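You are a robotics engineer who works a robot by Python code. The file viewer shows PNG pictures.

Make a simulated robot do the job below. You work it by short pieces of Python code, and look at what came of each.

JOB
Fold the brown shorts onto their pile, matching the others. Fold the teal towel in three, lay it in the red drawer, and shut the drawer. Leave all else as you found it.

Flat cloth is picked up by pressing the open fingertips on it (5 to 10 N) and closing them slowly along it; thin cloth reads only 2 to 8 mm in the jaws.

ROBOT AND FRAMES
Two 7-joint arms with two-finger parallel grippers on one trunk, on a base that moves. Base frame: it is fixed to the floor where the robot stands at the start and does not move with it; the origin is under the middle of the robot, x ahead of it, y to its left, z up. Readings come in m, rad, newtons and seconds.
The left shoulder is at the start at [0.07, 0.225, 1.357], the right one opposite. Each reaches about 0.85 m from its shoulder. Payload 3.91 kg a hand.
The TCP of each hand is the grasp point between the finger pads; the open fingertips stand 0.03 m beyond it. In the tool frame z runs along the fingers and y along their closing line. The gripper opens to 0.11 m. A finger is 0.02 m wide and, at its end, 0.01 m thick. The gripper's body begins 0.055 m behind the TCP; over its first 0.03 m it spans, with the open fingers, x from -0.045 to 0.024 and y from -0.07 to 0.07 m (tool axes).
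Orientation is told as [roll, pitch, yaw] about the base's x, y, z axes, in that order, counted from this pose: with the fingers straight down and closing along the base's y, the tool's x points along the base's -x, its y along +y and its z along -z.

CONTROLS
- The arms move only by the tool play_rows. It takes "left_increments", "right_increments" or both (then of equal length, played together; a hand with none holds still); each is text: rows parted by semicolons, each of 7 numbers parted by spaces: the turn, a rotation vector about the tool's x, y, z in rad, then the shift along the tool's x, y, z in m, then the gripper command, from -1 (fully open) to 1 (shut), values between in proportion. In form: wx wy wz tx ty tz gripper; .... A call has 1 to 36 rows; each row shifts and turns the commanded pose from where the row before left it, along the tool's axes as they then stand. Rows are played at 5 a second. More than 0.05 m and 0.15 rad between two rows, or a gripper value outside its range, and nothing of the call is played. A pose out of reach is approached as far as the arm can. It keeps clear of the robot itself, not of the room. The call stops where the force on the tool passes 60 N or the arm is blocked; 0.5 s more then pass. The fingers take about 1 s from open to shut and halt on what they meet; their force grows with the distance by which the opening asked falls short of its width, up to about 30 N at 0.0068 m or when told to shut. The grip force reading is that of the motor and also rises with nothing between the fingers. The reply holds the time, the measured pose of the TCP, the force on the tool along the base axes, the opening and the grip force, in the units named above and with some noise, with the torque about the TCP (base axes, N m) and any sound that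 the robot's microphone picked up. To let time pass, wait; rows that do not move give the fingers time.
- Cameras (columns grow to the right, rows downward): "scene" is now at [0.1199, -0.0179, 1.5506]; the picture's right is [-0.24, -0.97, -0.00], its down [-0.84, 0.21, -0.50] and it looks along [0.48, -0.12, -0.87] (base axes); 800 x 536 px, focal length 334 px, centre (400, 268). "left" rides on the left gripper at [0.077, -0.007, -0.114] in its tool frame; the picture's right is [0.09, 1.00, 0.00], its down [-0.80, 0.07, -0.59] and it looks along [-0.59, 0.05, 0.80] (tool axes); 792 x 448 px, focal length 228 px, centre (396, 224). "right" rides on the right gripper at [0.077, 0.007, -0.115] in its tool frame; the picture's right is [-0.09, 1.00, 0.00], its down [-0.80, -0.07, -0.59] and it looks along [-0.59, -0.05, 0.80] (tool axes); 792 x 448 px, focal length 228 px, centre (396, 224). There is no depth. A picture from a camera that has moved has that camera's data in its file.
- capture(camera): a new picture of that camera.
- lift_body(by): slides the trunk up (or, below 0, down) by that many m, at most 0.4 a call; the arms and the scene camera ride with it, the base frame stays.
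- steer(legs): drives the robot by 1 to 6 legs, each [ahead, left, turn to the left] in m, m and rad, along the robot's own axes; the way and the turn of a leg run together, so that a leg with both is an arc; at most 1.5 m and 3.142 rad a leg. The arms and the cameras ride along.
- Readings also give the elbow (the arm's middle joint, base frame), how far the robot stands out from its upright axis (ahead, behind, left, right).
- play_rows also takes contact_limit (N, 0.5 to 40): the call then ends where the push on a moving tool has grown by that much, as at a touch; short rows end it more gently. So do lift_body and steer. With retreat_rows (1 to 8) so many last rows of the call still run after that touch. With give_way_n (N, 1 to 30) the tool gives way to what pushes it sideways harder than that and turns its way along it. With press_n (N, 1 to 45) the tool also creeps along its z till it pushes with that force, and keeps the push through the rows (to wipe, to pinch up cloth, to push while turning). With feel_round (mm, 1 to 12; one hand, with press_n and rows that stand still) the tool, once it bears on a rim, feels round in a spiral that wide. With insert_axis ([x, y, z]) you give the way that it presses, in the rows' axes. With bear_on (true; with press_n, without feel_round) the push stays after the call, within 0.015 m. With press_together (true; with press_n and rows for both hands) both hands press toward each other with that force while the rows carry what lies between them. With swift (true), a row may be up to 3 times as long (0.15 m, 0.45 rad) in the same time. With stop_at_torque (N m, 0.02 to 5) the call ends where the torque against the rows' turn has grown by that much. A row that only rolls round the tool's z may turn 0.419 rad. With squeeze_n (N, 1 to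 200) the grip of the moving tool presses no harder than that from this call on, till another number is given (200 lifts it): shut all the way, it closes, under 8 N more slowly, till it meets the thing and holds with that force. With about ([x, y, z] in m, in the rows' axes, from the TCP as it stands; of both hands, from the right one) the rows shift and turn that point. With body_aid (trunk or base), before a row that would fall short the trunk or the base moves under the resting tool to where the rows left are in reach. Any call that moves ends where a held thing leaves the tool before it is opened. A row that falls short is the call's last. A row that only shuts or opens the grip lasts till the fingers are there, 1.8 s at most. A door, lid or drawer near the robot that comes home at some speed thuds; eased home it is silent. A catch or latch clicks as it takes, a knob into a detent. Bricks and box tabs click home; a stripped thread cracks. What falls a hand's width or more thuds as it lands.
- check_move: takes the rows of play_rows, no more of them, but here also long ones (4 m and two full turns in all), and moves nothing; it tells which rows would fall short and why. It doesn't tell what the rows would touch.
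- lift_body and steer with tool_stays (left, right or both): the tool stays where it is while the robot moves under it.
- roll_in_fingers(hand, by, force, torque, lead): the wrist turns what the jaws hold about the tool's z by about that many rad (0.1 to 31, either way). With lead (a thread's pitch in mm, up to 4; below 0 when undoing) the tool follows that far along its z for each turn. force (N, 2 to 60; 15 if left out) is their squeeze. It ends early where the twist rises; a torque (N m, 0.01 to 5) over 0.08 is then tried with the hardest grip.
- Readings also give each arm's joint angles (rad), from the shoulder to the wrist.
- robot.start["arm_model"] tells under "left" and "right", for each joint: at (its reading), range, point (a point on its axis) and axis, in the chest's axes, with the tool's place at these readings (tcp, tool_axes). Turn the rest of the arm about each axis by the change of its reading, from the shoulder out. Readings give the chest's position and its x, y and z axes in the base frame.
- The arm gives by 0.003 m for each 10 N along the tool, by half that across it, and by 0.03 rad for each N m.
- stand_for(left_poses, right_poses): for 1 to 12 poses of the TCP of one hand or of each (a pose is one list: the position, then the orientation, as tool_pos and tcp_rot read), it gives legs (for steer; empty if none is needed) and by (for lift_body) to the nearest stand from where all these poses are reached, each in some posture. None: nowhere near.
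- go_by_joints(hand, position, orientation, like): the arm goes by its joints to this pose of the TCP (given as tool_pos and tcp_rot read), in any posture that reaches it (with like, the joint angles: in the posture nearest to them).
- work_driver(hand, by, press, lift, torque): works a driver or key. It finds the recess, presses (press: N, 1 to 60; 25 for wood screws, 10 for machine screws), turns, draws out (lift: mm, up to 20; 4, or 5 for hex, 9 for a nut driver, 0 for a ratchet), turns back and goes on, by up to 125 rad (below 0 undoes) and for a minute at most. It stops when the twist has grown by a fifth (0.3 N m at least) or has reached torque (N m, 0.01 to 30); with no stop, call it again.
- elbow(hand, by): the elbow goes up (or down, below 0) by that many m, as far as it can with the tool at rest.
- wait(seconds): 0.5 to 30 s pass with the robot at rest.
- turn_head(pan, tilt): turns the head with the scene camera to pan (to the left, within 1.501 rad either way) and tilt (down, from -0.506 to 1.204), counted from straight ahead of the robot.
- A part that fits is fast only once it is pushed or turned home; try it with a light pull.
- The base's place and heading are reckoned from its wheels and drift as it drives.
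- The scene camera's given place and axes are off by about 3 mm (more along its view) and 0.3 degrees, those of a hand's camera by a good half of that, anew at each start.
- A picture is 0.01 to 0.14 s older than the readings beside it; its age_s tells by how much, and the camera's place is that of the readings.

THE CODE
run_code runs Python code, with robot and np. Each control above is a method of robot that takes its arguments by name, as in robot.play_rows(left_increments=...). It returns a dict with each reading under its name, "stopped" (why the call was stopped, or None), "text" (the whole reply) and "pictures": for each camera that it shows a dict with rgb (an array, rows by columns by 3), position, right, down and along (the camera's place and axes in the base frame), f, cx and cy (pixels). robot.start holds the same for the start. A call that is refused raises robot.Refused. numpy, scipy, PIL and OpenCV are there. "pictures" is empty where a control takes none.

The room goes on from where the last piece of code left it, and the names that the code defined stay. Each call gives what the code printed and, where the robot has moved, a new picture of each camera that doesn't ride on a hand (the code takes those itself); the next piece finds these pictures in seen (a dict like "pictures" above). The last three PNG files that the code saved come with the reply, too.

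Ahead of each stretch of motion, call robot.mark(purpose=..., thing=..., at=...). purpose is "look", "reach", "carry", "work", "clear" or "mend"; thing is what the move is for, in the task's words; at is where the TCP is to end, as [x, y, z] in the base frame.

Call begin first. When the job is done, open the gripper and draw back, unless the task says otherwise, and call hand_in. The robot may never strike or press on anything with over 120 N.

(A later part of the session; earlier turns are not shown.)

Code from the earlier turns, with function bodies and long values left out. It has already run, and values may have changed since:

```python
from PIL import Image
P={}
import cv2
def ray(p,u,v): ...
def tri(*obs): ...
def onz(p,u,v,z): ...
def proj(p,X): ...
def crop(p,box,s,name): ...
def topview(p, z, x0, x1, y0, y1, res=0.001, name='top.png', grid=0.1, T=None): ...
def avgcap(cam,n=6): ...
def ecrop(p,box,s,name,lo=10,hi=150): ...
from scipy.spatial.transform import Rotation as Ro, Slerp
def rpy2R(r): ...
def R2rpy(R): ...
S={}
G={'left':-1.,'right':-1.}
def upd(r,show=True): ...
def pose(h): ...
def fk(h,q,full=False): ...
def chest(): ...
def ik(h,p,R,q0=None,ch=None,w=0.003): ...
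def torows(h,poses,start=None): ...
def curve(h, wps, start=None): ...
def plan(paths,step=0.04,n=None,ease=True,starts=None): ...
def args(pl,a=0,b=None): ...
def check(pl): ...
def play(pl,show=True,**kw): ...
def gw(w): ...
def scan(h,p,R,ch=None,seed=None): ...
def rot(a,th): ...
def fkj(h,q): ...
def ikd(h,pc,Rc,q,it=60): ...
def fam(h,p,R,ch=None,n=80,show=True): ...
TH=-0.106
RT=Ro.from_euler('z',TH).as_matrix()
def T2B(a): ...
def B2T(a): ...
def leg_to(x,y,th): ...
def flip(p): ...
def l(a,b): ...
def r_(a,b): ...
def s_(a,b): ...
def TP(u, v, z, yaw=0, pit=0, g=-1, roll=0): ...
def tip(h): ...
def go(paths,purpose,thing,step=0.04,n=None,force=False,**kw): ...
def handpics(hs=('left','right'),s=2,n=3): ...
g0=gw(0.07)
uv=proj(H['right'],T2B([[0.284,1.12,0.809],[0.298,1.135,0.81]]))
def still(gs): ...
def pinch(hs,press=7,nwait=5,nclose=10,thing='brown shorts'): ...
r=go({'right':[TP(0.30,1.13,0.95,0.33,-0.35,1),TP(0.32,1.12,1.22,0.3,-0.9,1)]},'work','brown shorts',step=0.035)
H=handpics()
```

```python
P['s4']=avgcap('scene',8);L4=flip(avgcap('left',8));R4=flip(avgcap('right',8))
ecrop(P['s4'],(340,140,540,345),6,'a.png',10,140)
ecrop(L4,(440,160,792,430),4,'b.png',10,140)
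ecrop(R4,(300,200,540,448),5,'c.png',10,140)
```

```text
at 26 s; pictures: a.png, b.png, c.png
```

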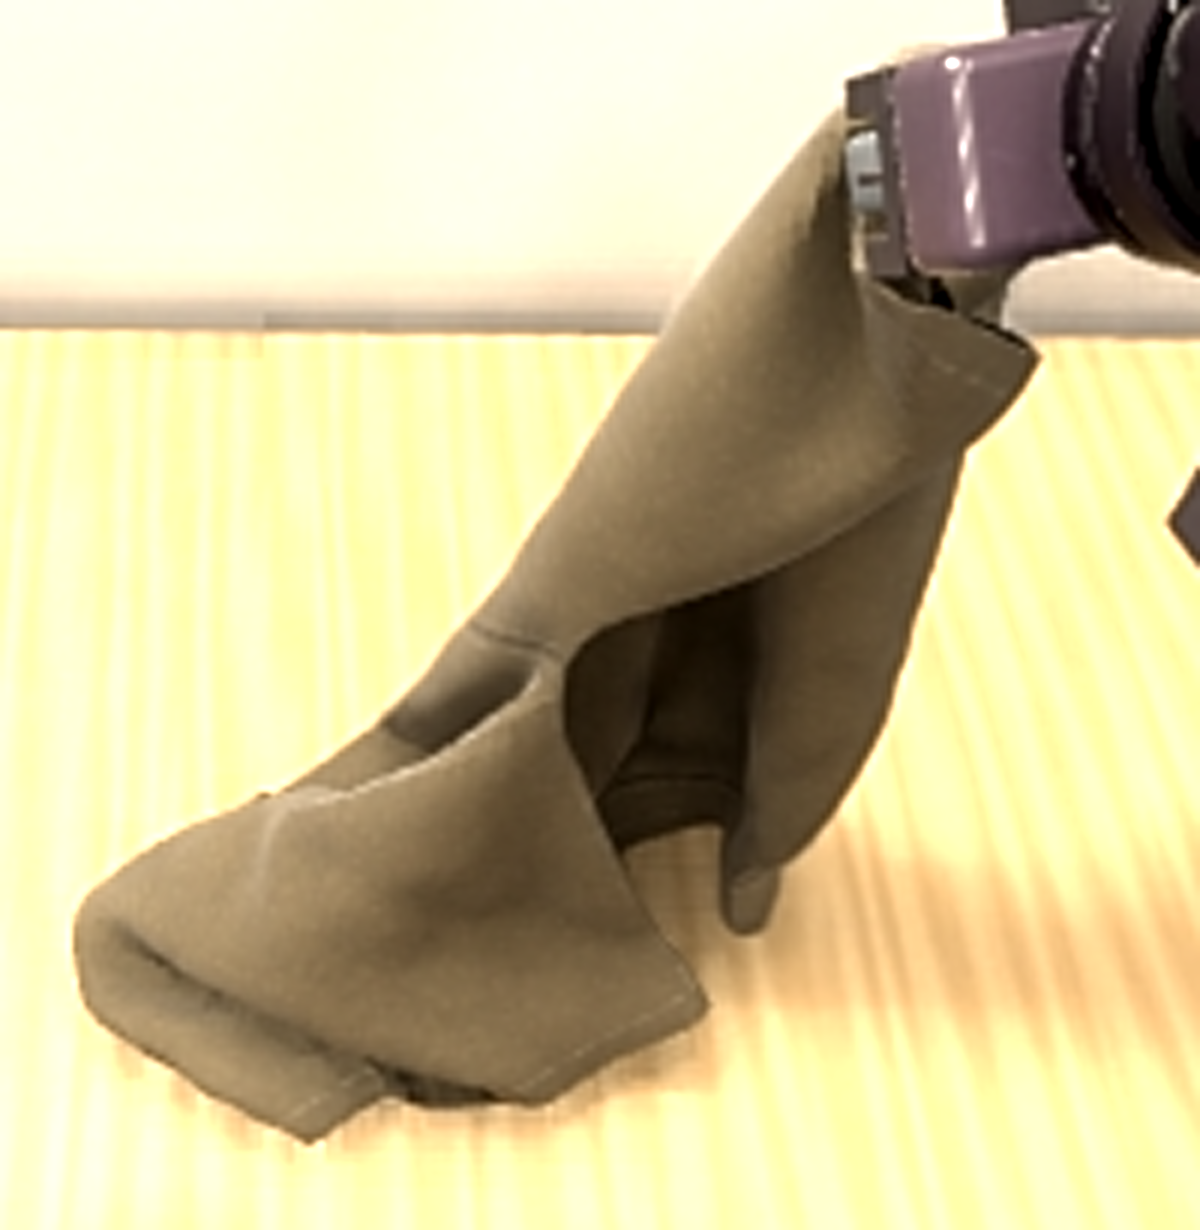

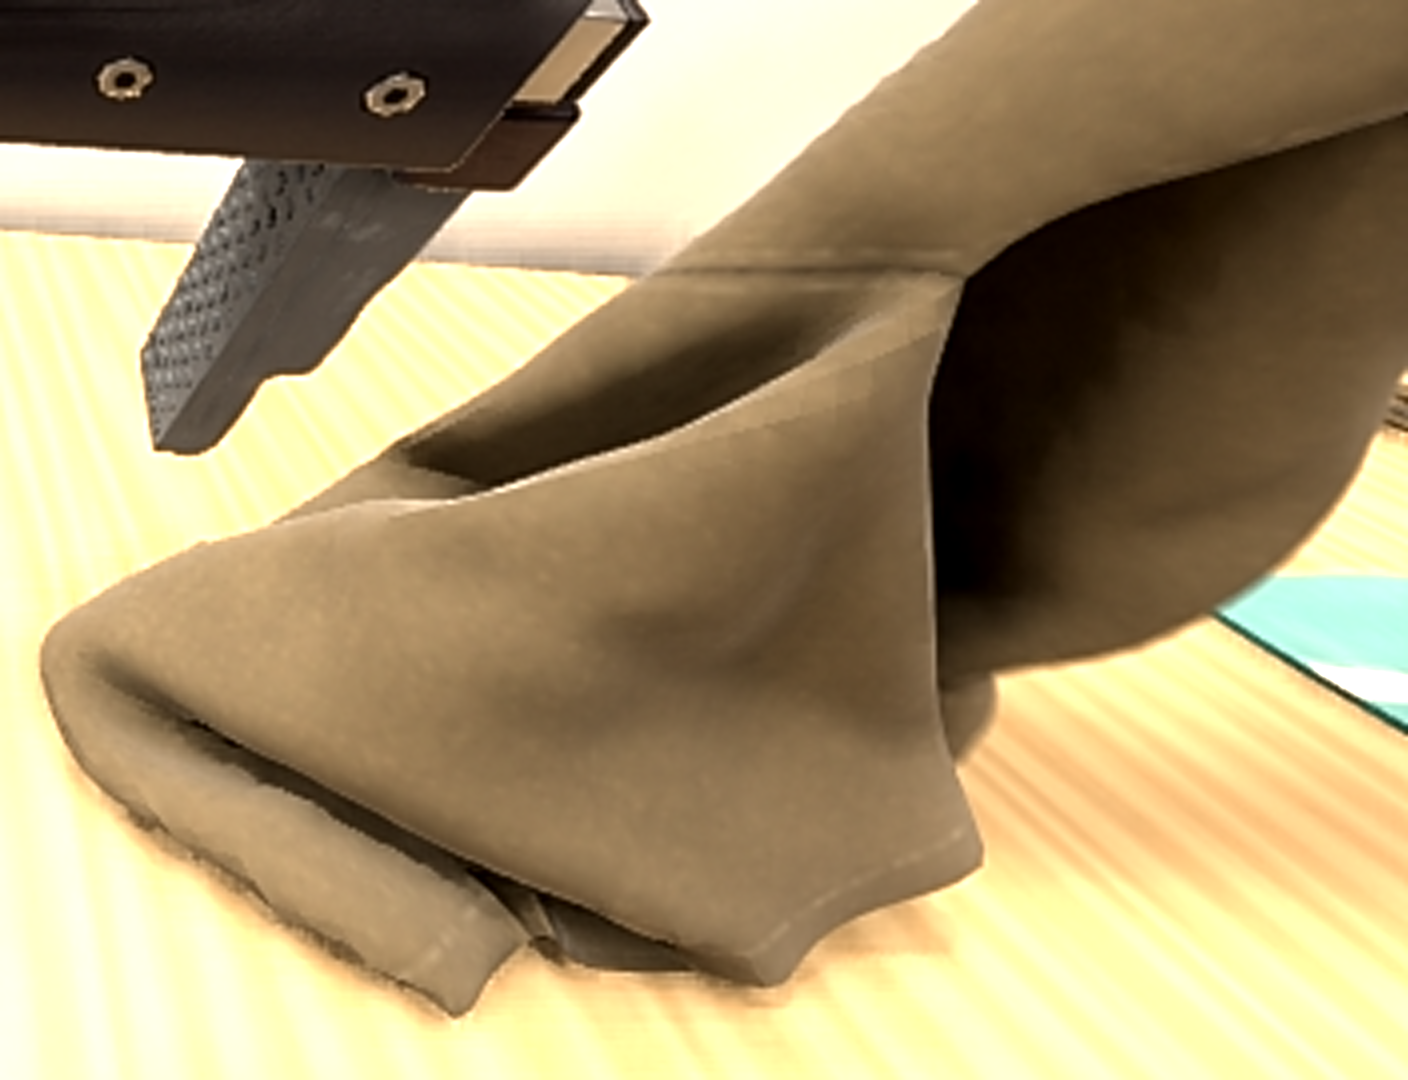

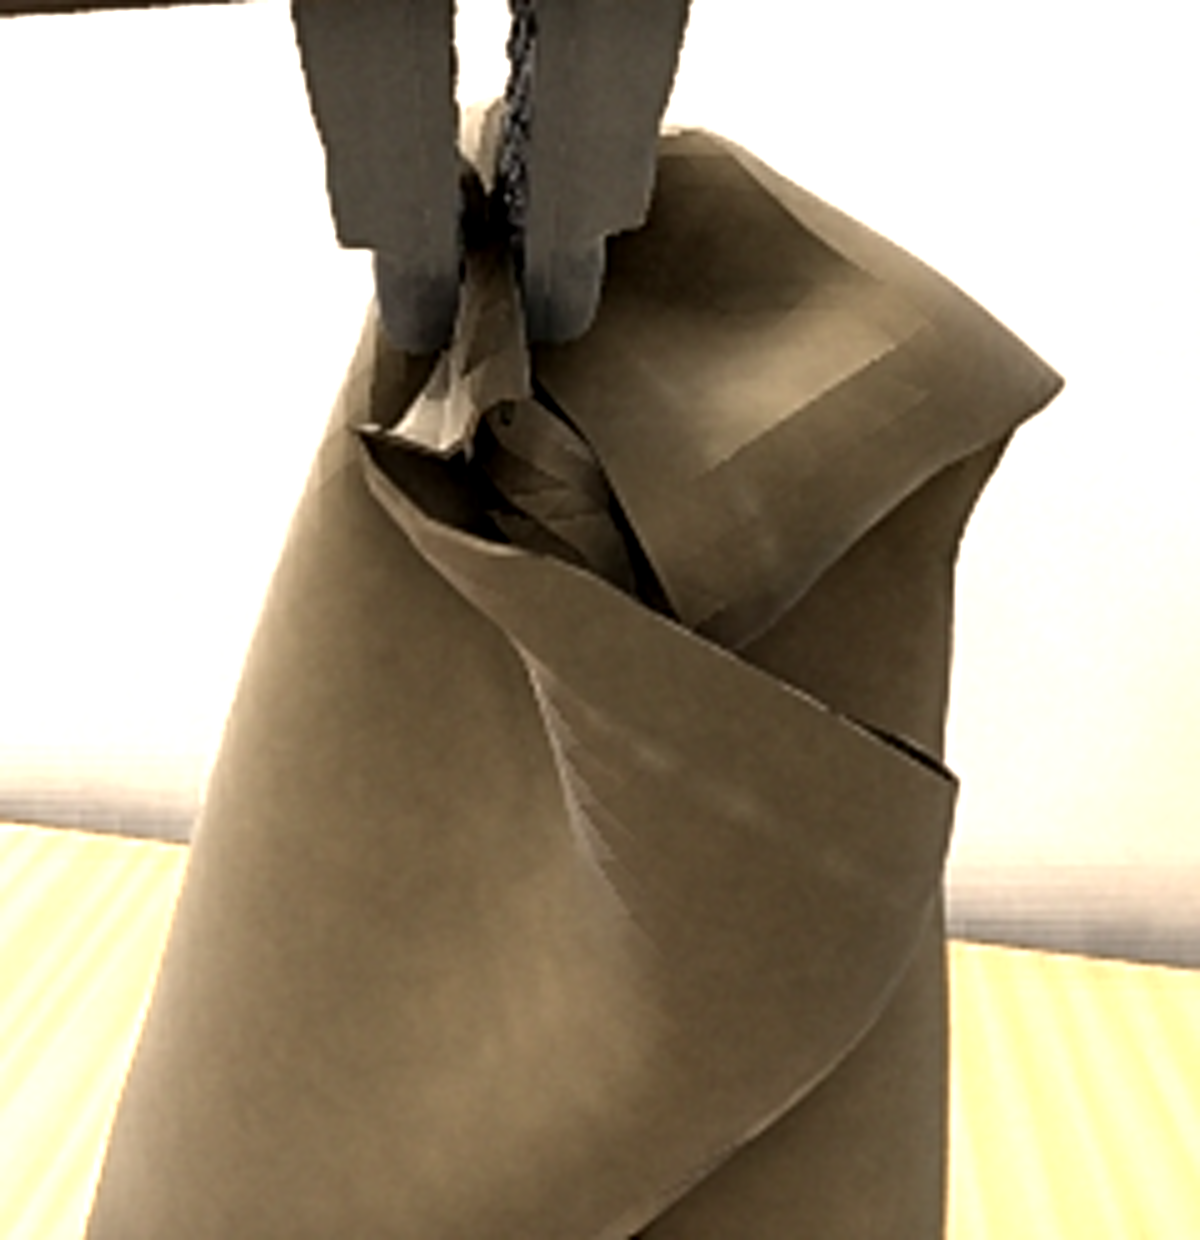

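```python
x,e=tri((L4,440+460/4,160+1017/4),(P['s4'],340+312/6,140+1143/6));print(B2T(x),e)
x,e=tri((L4,440+965/4,160+277/4),(P['s4'],340+565/6,140+660/6));print('crotch',B2T(x),e)
x,e=tri((L4,440+982/4,160+862/4),(P['s4'],340+708/6,140+1005/6));print('B',B2T(x),e)
gl=gw(0.05)
for yaw in (0.8,0.6):
    check(plan({'left':[TP(0.24,1.32,0.885,yaw,-0.15,gl),TP(0.255,1.305,0.80,yaw,-0.15,gl),TP(0.26,1.35,0.95,0.4,-0.35,1),TP(0.32,1.52,1.3,0,-1.1,1)]}))
```

```text
[0.23083244 1.29358299 0.8113    ] [0.0, 0.0]
crotch [0.31338301 1.19918715 1.0188    ] [0.0016, 0.0016]
B [0.2750536  1.12843473 0.8431    ] [0.0026, 0.0026]
CHECK 27 rows: every row is in reach
CHECK 25 rows: every row is in reach
at 27 s; pictures: scene
```

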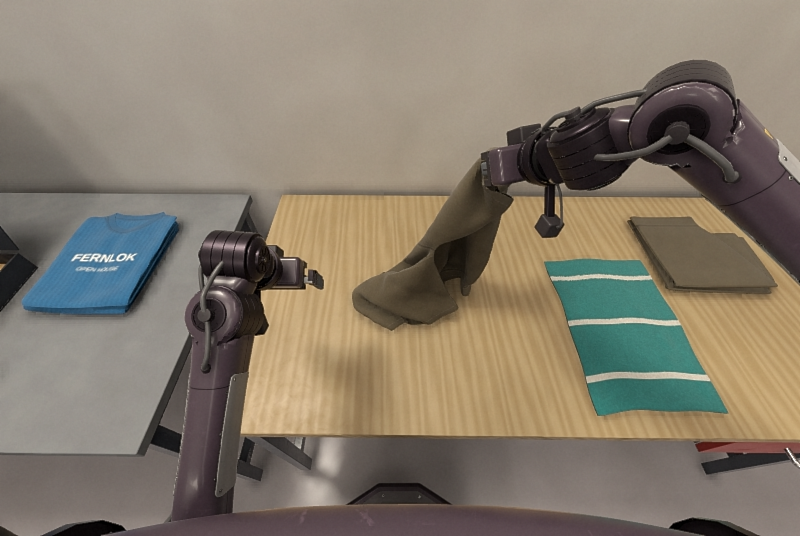

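```python
r=go({'left':[TP(0.238,1.322,0.875,0.8,-0.15,gl)]},'reach','brown shorts')
H=handpics(('left',))
def mk(p,pts,name,s=2,box=None):
    im=cv2.resize(p['rgb'],None,fx=s,fy=s,interpolation=cv2.INTER_CUBIC)
    for X in pts:
        uv=proj(p,T2B(X))*s;cv2.drawMarker(im,(int(uv[0]),int(uv[1])),(255,0,0),cv2.MARKER_CROSS,12,1)
    if box: im=im[box[1]*s:box[3]*s,box[0]*s:box[2]*s]
    Image.fromarray(im).save(name)
def fing(u,v,z,yaw,w): 
    d=np.array([-np.sin(yaw),np.cos(yaw),0])*w/2;c=np.array([u,v,z]);return [c+d,c-d]
mk(H['left'],[[0.231,1.2936,0.811]]+fing(0.252,1.308,0.805,0.8,0.05),'left.png',4,(250,180,560,400))
```

```text
CHECK 10 rows: every row is in reach
t 30.0 stopped None
  left [0.9332, 0.8303, 0.9049] [0.002, -0.152, 0.691] F [-0.8, 0.4, 0.9] w 0.049 gf 0.0 q [0.361, -0.044, -0.6, 1.323, 0.356, -1.618, 1.026] elb [0.616, 1.02, 1.084]
  right [0.9749, 0.6191, 1.2358] [-0.005, -0.892, 0.195] F [1.6, -0.2, -3.1] w 0.0064 gf 19.1 q [1.168, 0.906, -0.874, 1.984, -1.215, -0.593, 1.995] elb [0.611, 0.364, 1.292]
  ["left joints allow a turn about the tool's z of: [6.283, -1.571]"]
at 30 s; pictures: scene, left.png
```

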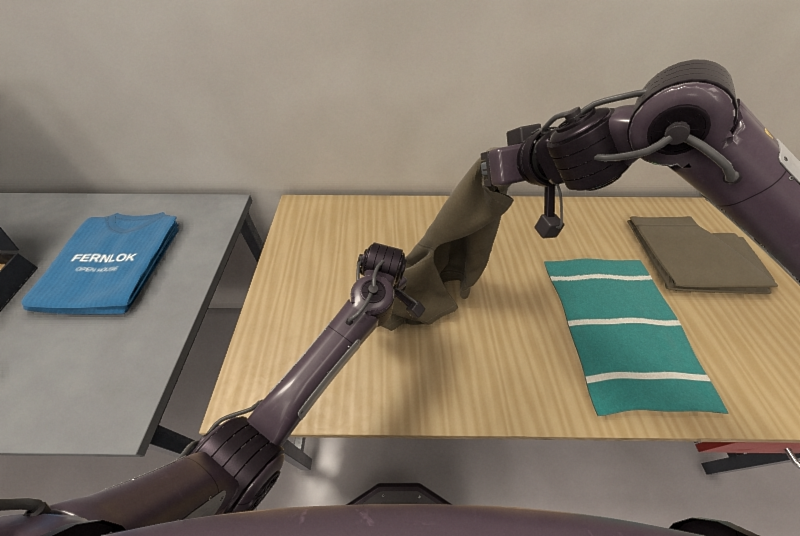

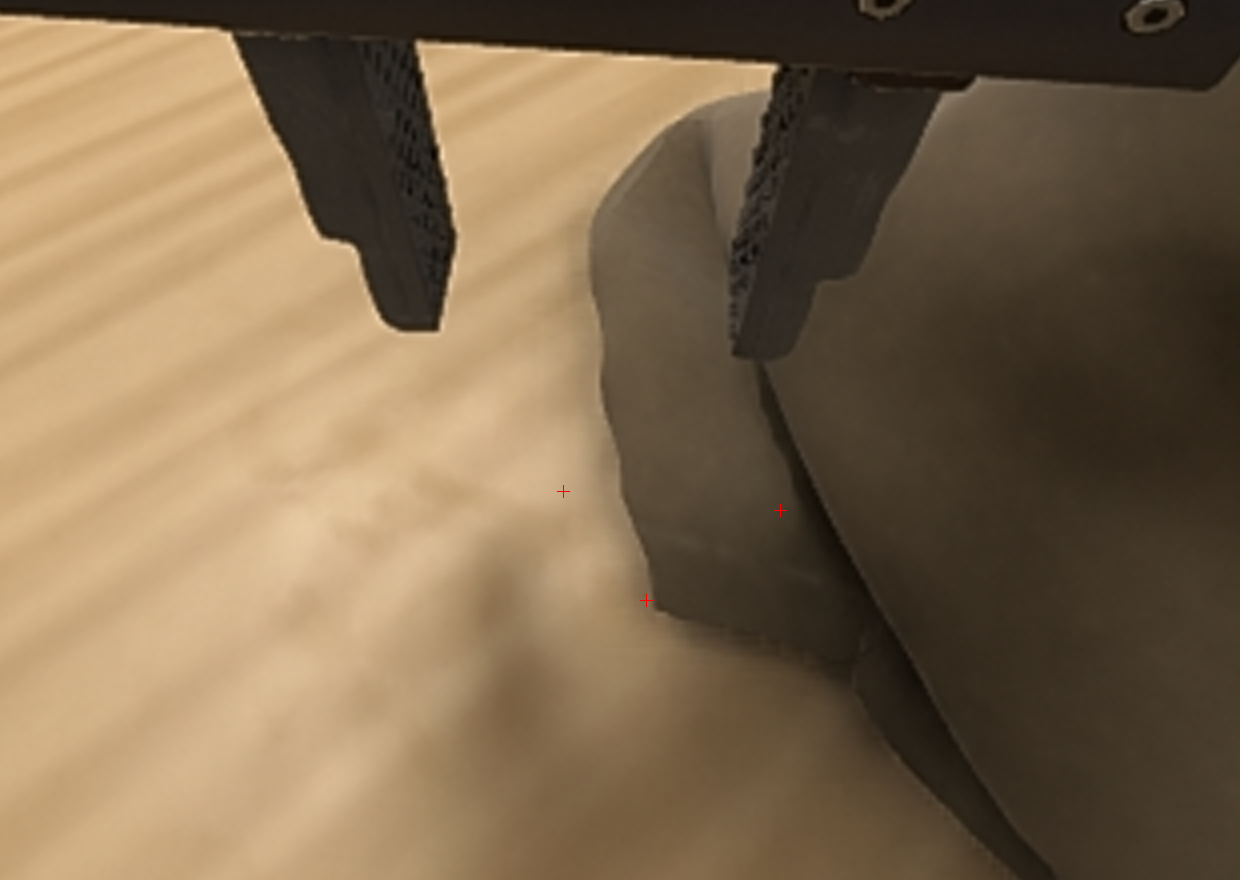

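```python
r=go({'left':[TP(0.245,1.304,0.811,0.8,-0.15,gl)]},'reach','brown shorts',step=0.025)
if r and not r['stopped']:
    pinch(['left'],nwait=6,nclose=8)
H=handpics(('left',))
```

```text
CHECK 5 rows: every row is in reach
t 32.3 stopped None
  left [0.9383, 0.8104, 0.8408] [0.002, -0.152, 0.691] F [-0.7, 0.8, 0.4] w 0.049 gf 0.0 q [0.393, -0.14, -0.567, 1.044, 0.335, -1.408, 1.044] elb [0.62, 0.991, 1.091]
  right [0.9749, 0.6191, 1.2358] [-0.005, -0.892, 0.195] F [1.5, -0.2, -3.1] w 0.0064 gf 19.3 q [1.168, 0.906, -0.876, 1.984, -1.215, -0.595, 1.995] elb [0.611, 0.365, 1.292]
  ["left joints allow a turn about the tool's z of: [6.283, 0.0]"]
t 37.9 stopped None
  left [0.9398, 0.8101, 0.8325] [-0.004, -0.148, 0.698] F [-1.3, 0.4, 7.2] w 0.0038 gf 29.5 q [0.401, -0.141, -0.553, 1.011, 0.264, -1.382, 1.108] elb [0.623, 0.991, 1.092]
  right [0.9745, 0.6192, 1.236] [-0.005, -0.892, 0.195] F [0.7, 0.0, -2.6] w 0.0064 gf 19.2 q [1.168, 0.906, -0.876, 1.983, -1.215, -0.593, 1.995] elb [0.611, 0.365, 1.292]
  ["left joints allow a turn about the tool's z of: [6.283, 0.0]"]
left tip [0.2468 1.3033 0.8028]
at 38 s; pictures: scene, left.png
```

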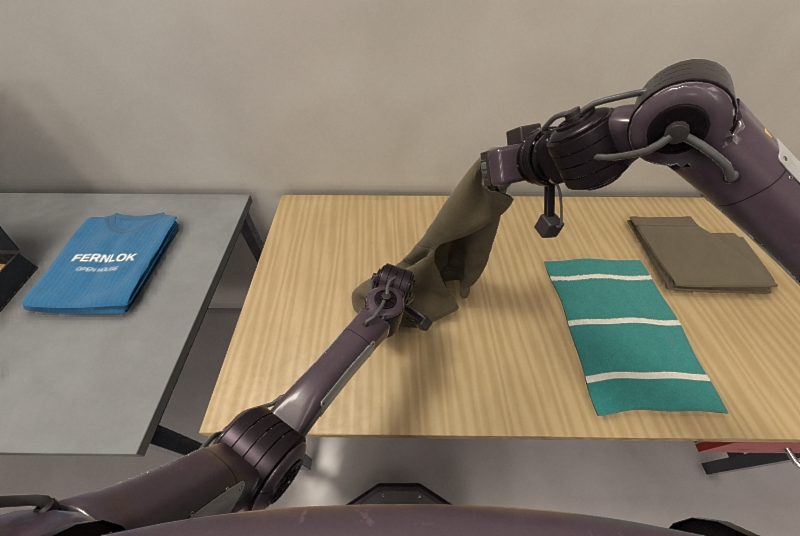

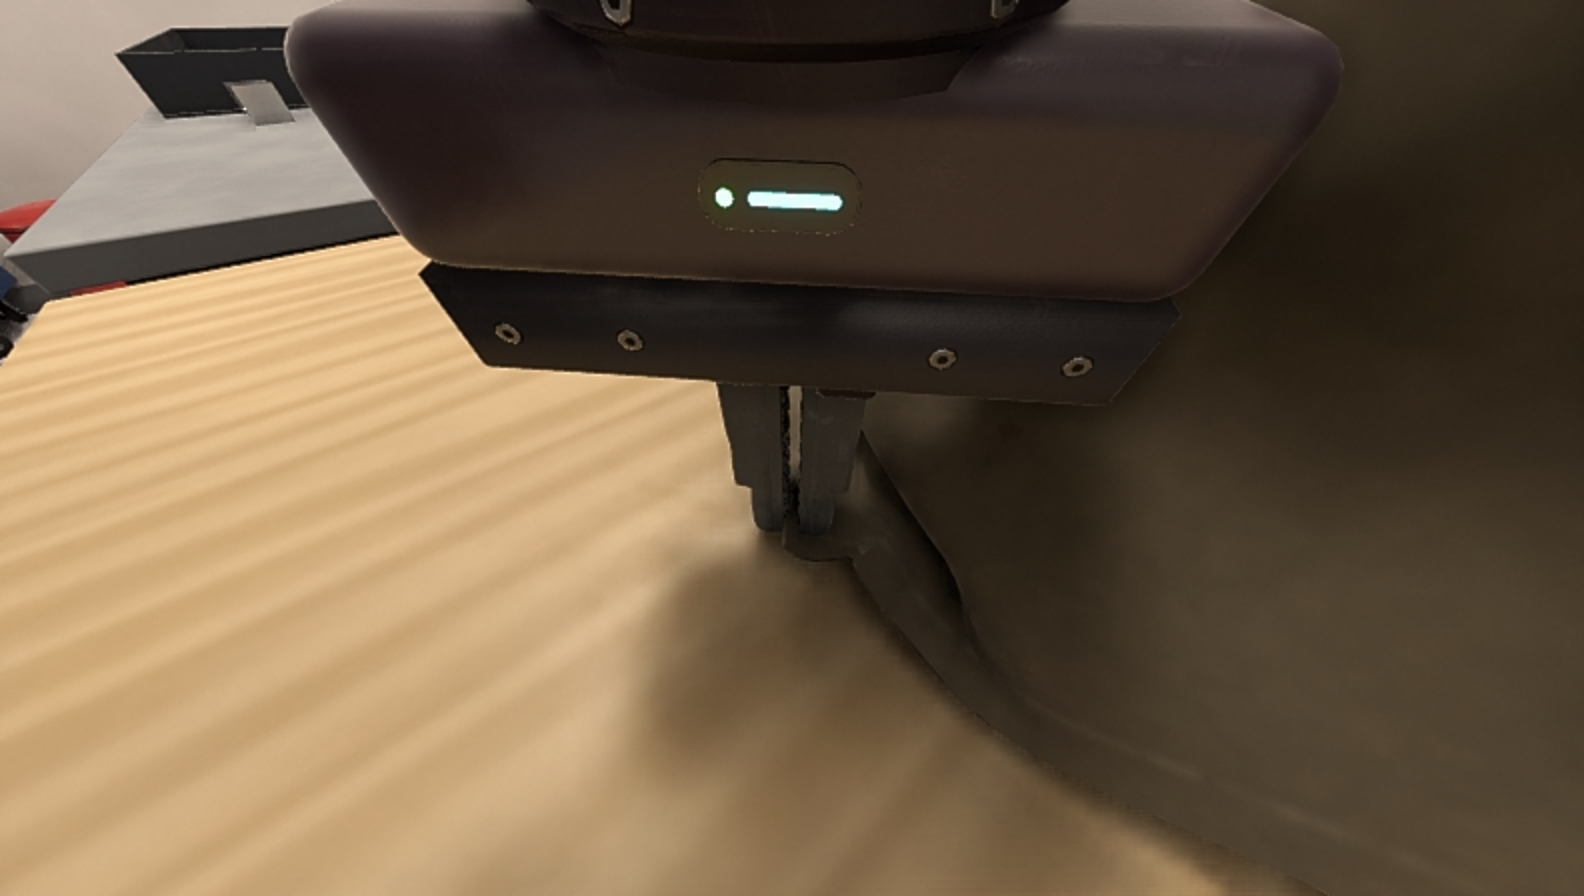

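```python
r=go({'left':[TP(0.25,1.36,0.92,0.5,-0.3,1),TP(0.29,1.49,1.12,0.1,-0.7,1),TP(0.34,1.53,1.34,0,-1.1,1)],
      'right':[TP(0.32,1.12,1.23,0.27,-0.92,1),TP(0.33,1.11,1.27,0.2,-1.0,1),TP(0.34,1.10,1.34,0.1,-1.1,1)]},'work','brown shorts',step=0.035)
H=handpics()
```

```text
CHECK 19 rows: every row is in reach
t 42.3 stopped None
  left [1.0341, 1.0319, 1.3511] [0.007, -1.101, -0.11] F [-1.2, 1.7, -0.9] w 0.0035 gf 29.8 q [0.623, -0.084, 0.159, 2.084, -0.14, -1.595, -0.042] elb [0.685, 1.015, 1.126]
  right [0.9885, 0.6012, 1.3533] [-0.005, -1.101, 0.007] F [0.1, 0.5, -3.2] w 0.0064 gf 18.9 q [1.487, 0.888, -0.969, 1.977, -1.318, -0.689, 2.257] elb [0.627, 0.367, 1.352]
  ["left joints allow a turn about the tool's z of: [2.618, -4.014]", "right joints allow a turn about the tool's z of: [0.873, -5.411]"]
at 43 s; pictures: scene, left.png, right.png
```

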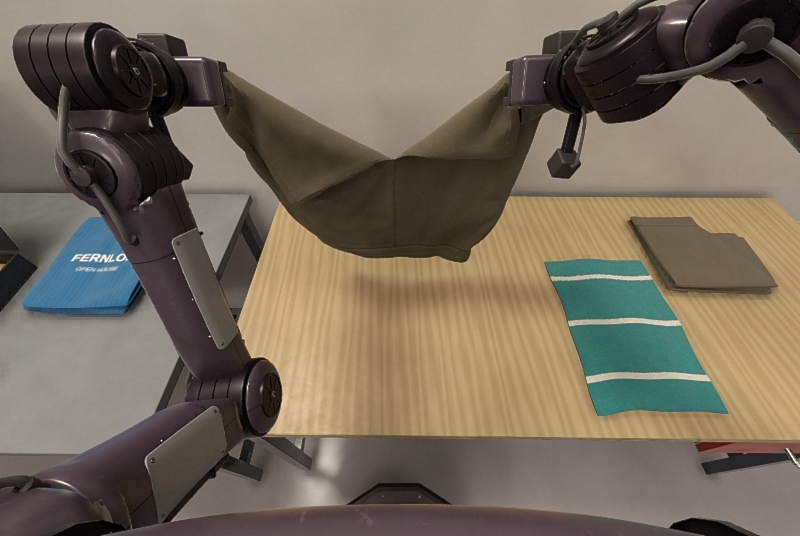

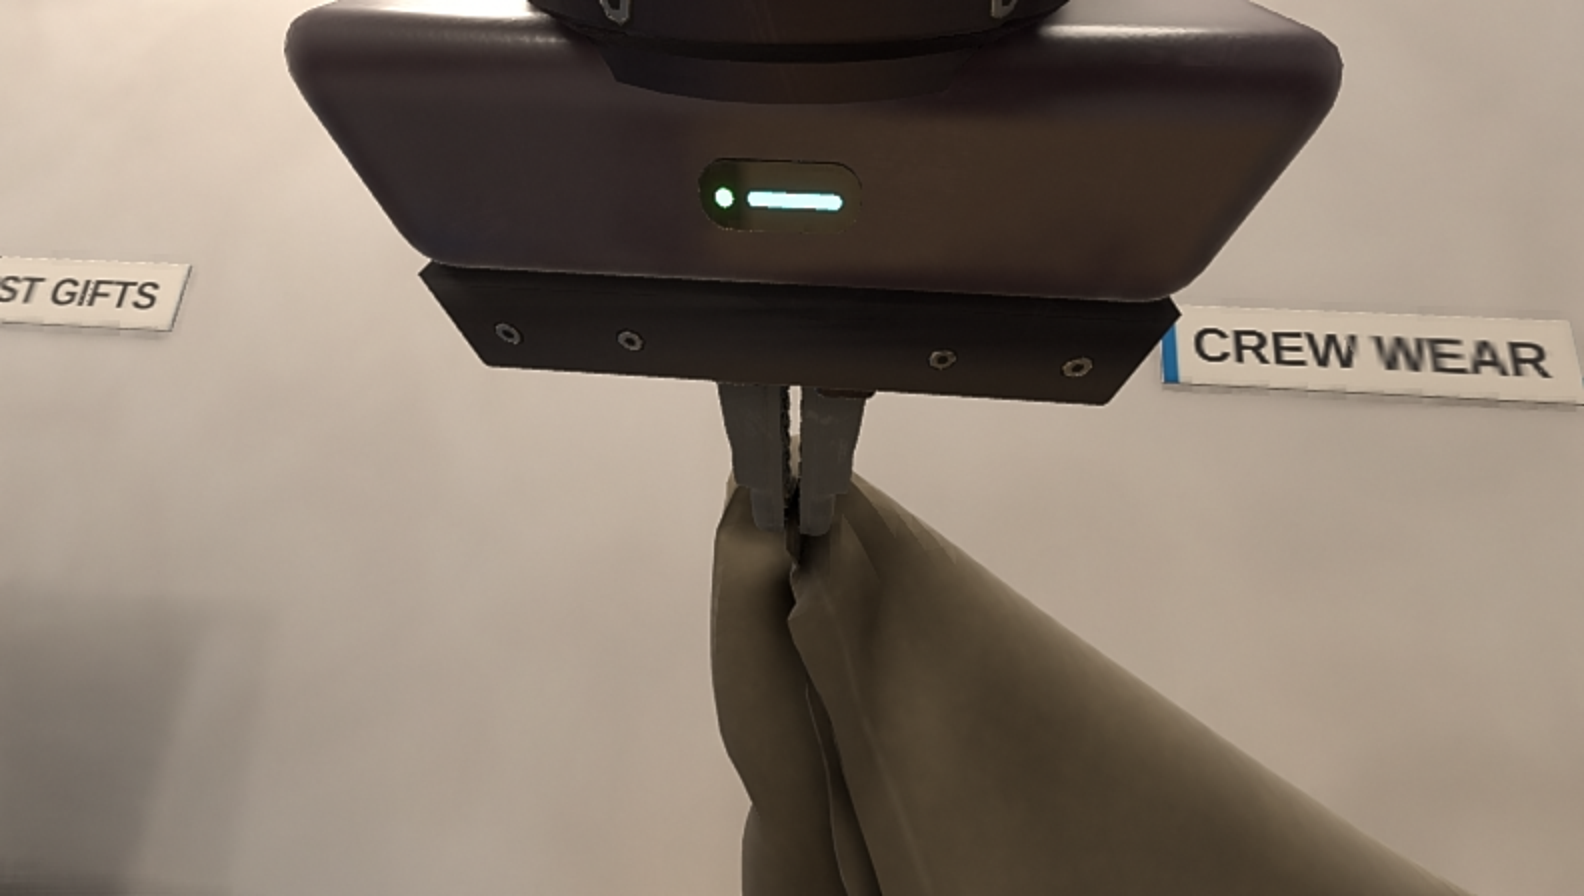

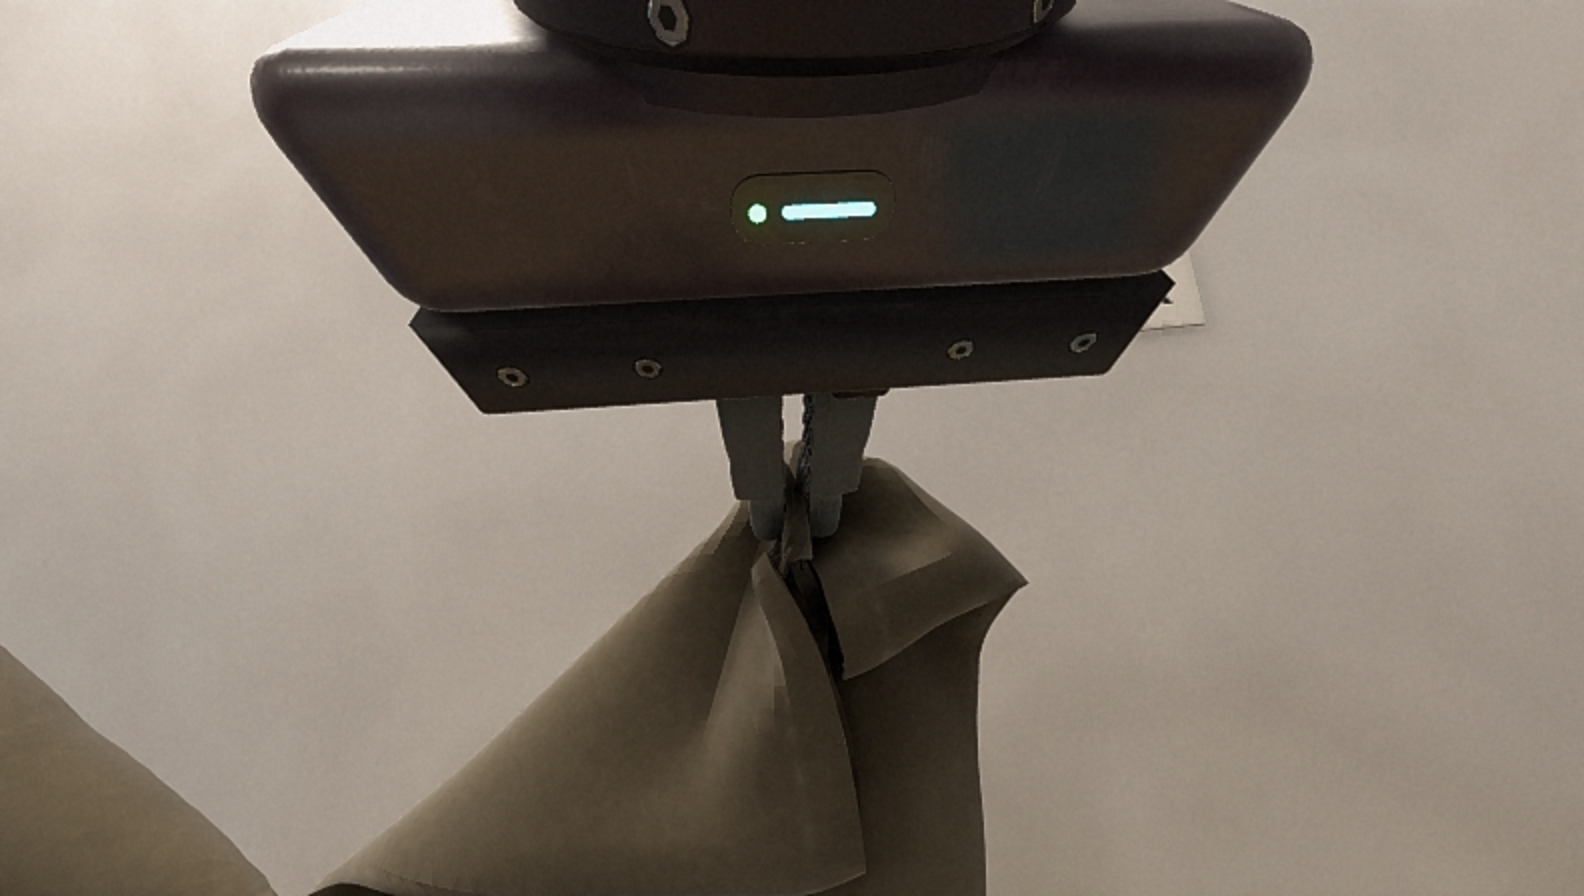

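```python
P['s5']=avgcap('scene',6)
ecrop(P['s5'],(200,50,560,280),4,'a.png',10,130)
def onu(p,a,b,u):
    o,d=ray(p,a,b);o=B2T(o);d=d@RT;return o+d*(u-o[0])/d[0]
for n,(a,b) in dict(crotch=(394,159),waistmid=(394,257),wl=(340,252),wr=(468,260),innerL=(291,204)).items(): print(n,onu(P['s5'],a,b,0.35).round(3))
print(tip('left'),tip('right'))
```

```text
crotch [0.35  1.284 1.221]
waistmid [0.35  1.288 0.955]
wl [0.35  1.414 0.973]
wr [0.35  1.111 0.944]
innerL [0.35  1.49  1.119]
[0.34066077 1.53080673 1.33751919] [0.34073147 1.10046381 1.33971903]
at 44 s; pictures: a.png
```

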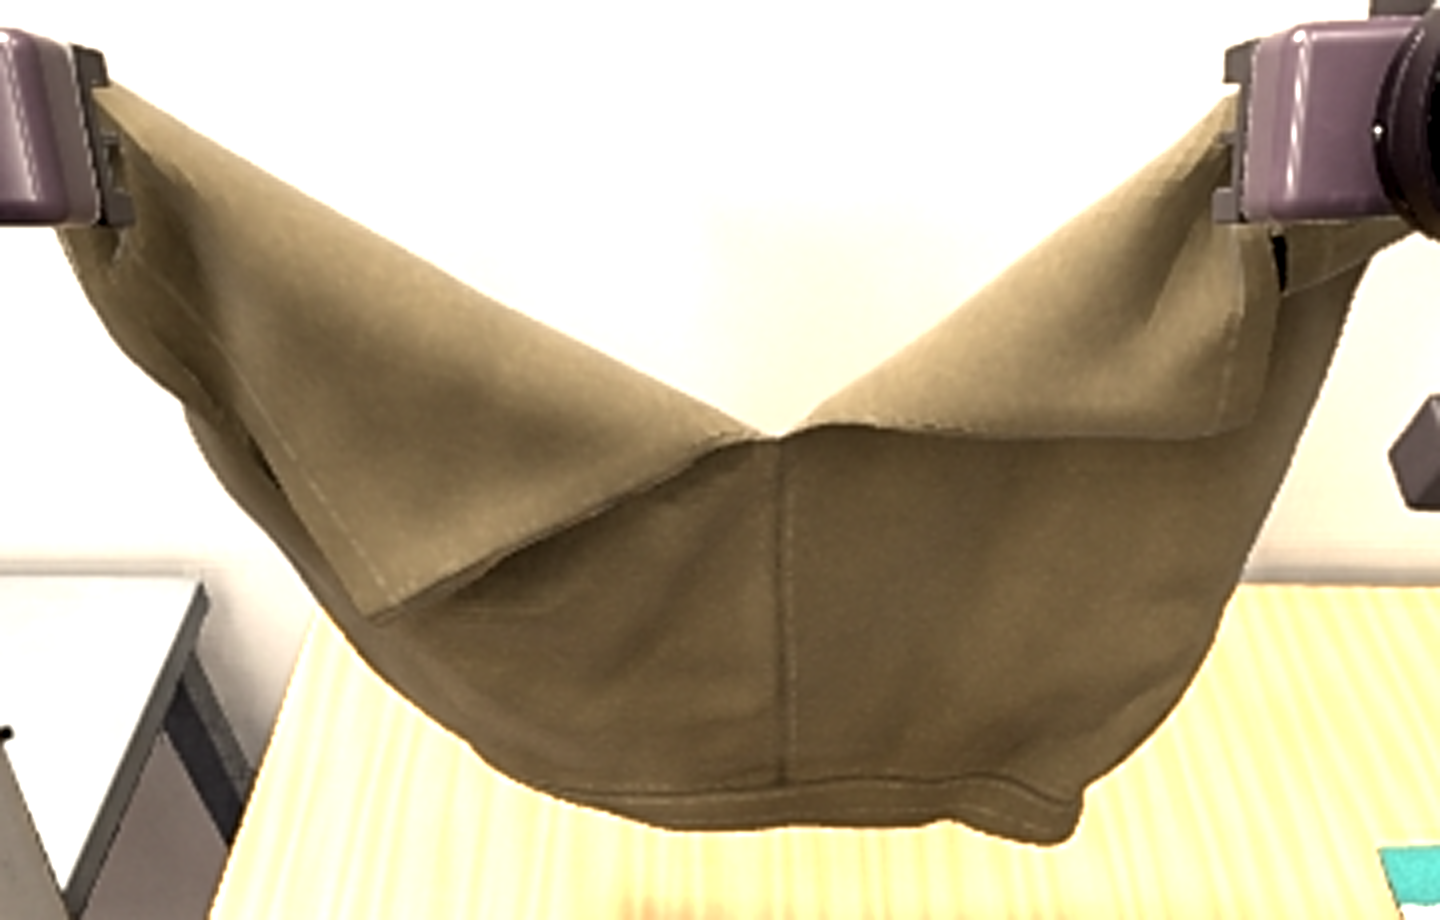

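```python
path=[(0.45,1.30,-1.15),(0.49,1.25,-1.15),(0.44,1.18,-1.0),(0.33,1.07,-0.7),(0.20,0.94,-0.4),(0.075,0.835,-0.15)]
r=go({'left':[TP(u,1.50,z,0,p_,1) for u,z,p_ in path],'right':[TP(u,1.14,z,0.1,p_,1) for u,z,p_ in path]},'work','brown shorts',step=0.03)
P['s6']=avgcap('scene',4)
topview(P['s6'],0.803,-0.05,0.75,0.85,1.75,0.00075,'top.png',T=T2B);
```

```text
CHECK 27 rows: every row is in reach
t 50.7 stopped None
  left [0.7876, 1.0262, 0.8647] [-0.002, -0.148, -0.108] F [-0.1, 0.4, -0.4] w 0.0035 gf 29.7 q [-0.401, 0.003, 0.028, 1.972, -0.131, -1.419, 0.105] elb [0.4, 1.069, 1.074]
  right [0.7518, 0.6711, 0.8657] [0.002, -0.152, -0.014] F [1.5, -0.8, -0.9] w 0.0064 gf 19.2 q [0.773, 0.74, -1.438, 1.841, -1.133, -0.771, 2.344] elb [0.595, 0.405, 1.192]
  ["left joints allow a turn about the tool's z of: [5.061, -2.443]", "right joints allow a turn about the tool's z of: [4.014, -5.934]"]
at 51 s; pictures: scene, top.png
```

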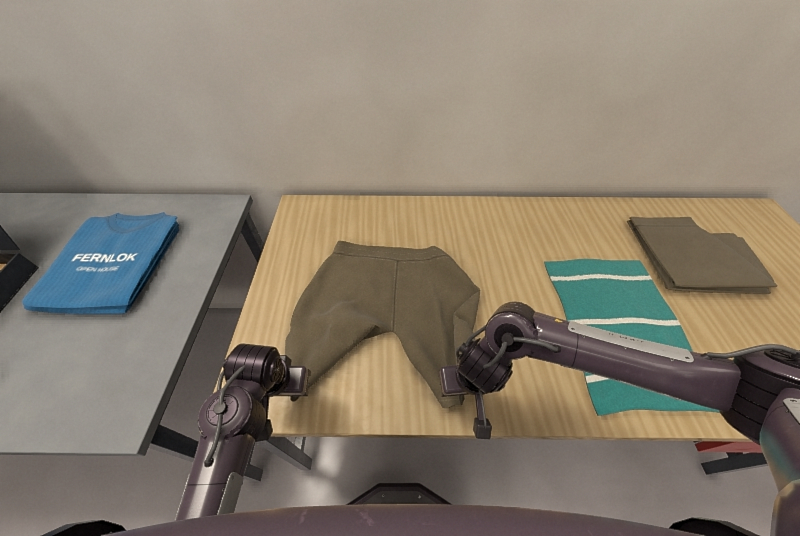

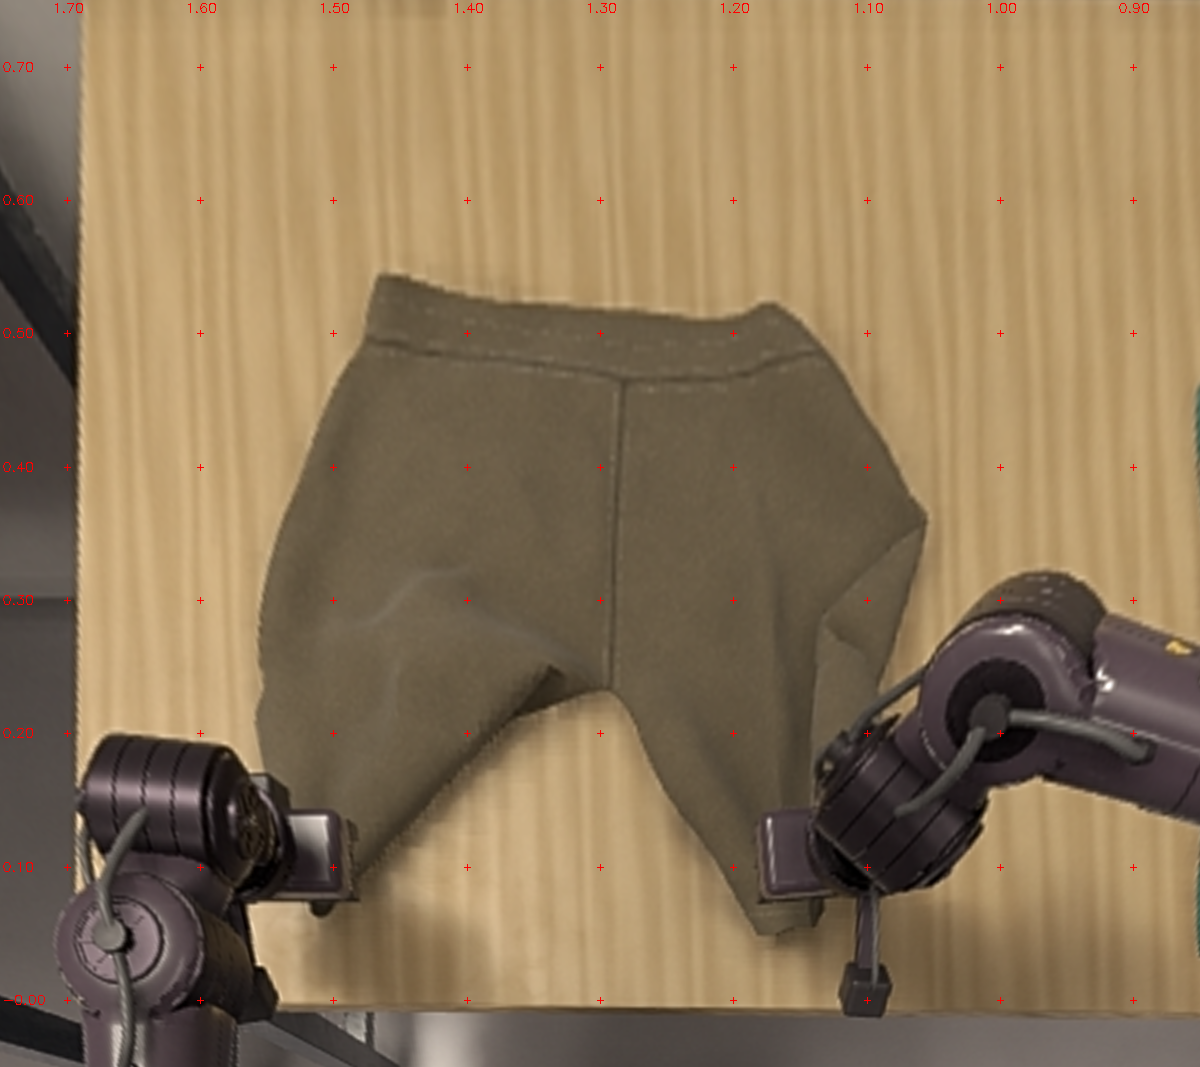

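```python
def emu(paths,du=0,dv=0,dz=0,dth=0,step=0.12):
    # check a path as if the base stood du,dv (table axes) and dth away and the trunk dz higher; long rows
    b=np.array([*S['robot x, y, heading'][:2],0]);Rz=Ro.from_euler('z',-dth).as_matrix();sh=RT@np.array([du,dv,dz])
    out={h:[(b+Rz@(w[0]-sh-b),Rz@w[1],w[2]) for w in ws] for h,ws in paths.items()}
    r=robot.check_move(**{h+'_increments':';'.join(torows(h,v)) for h,v in out.items()});print('EMU',r['text'])
for dz in(-0.08,-0.13):
  for pit in(-0.3,-0.45):
    pts=[(0.25,0.95+0.05,-0.3),(0.47,0.88,pit),(0.48,0.80,pit),(0.46,1.0,-0.6),(0.48,1.33,-1.15),(0.52,1.27,-1.15),(0.4,1.14,-0.8),(0.2,0.95,-0.35),(0.06,0.83,0)]
    print(dz,pit)
    emu({'left':[TP(u,1.46,z,0,p_) for u,z,p_ in pts],'right':[TP(u,1.125,z,0.1,p_) for u,z,p_ in pts]},du=0.08,dz=dz)
```

```text
-0.08 -0.3
EMU every row is in reach
-0.08 -0.45
EMU every row is in reach
-0.13 -0.3
EMU every row is in reach
-0.13 -0.45
EMU every row is in reach
at 51 s; pictures: scene
```

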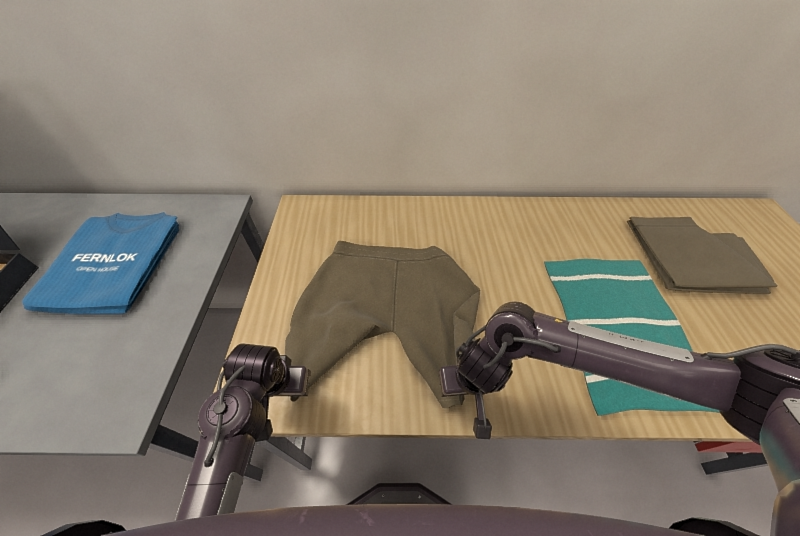

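```python
r=go({'left':[TP(0.04,1.50,0.82,0,-0.1,1)],'right':[TP(0.04,1.135,0.825,0.1,-0.1,1)]},'work','brown shorts',n=3,show=False)
def release(hs,w=0.05,thing='brown shorts',n=3):
    robot.mark(purpose='clear',thing=thing,at=[float(x) for x in pose(hs[0])[0]])
    g=gw(w);r=upd(robot.play_rows(**{h+'_increments':still([g]*n) for h in hs}),False)
    for h in hs:G[h]=g
    print([(h,S[h+'_grip_width']) for h in hs],r['stopped']);return r
if r:
    release(['left','right'])
    r=go({'left':[TP(0.06,1.50,0.92,0,-0.2,gl),TP(0.28,1.47,1.05,0,-0.4,gl)],'right':[TP(0.06,1.135,0.92,0.1,-0.2,gl),TP(0.28,1.12,1.05,0.1,-0.4,gl)]},'reach','brown shorts',show=False)
    if r and not r['stopped']:
        robot.mark(purpose='reach',thing='brown shorts',at=[float(x) for x in T2B([0.35,1.47,0.98])])
        r=upd(robot.steer(legs=[[0.08,0.0,0.0]]),False);print(r['robot x, y, heading'],B2T([*r['robot x, y, heading'][:2],0]),r['stopped'])
        r=upd(robot.lift_body(by=-0.1));print(r['chest position'])
P['s7']=avgcap('scene',4)
topview(P['s7'],0.803,-0.05,0.75,0.85,1.75,0.00075,'top.png',T=T2B);H=handpics()
```

```text
CHECK 3 rows: every row is in reach
[('left', 0.0499), ('right', 0.0502)] None
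CHECK 11 rows: every row is in reach
[0.4822, 0.8303, -0.108] [-0.21356174  1.27184335  0.        ] None
t 62.5 stopped None
  left [1.0578, 0.9704, 0.9785] [0.002, -0.403, -0.101] F [-1.2, 0.4, 1.3] w 0.0499 gf 0.1 q [1.471, 0.827, -1.531, 1.761, -1.295, -0.396, 2.447] elb [0.812, 1.232, 1.235]
  right [1.0236, 0.6185, 0.9766] [-0.004, -0.396, -0.005] F [0.9, -0.8, -1.0] w 0.0502 gf 0.2 q [1.555, 0.728, -1.648, 1.737, -1.232, -0.339, 2.431] elb [0.744, 0.393, 1.251]
[0.4869, 0.8322, 1.256]
at 63 s; pictures: scene, top.png, left.png, right.png
```

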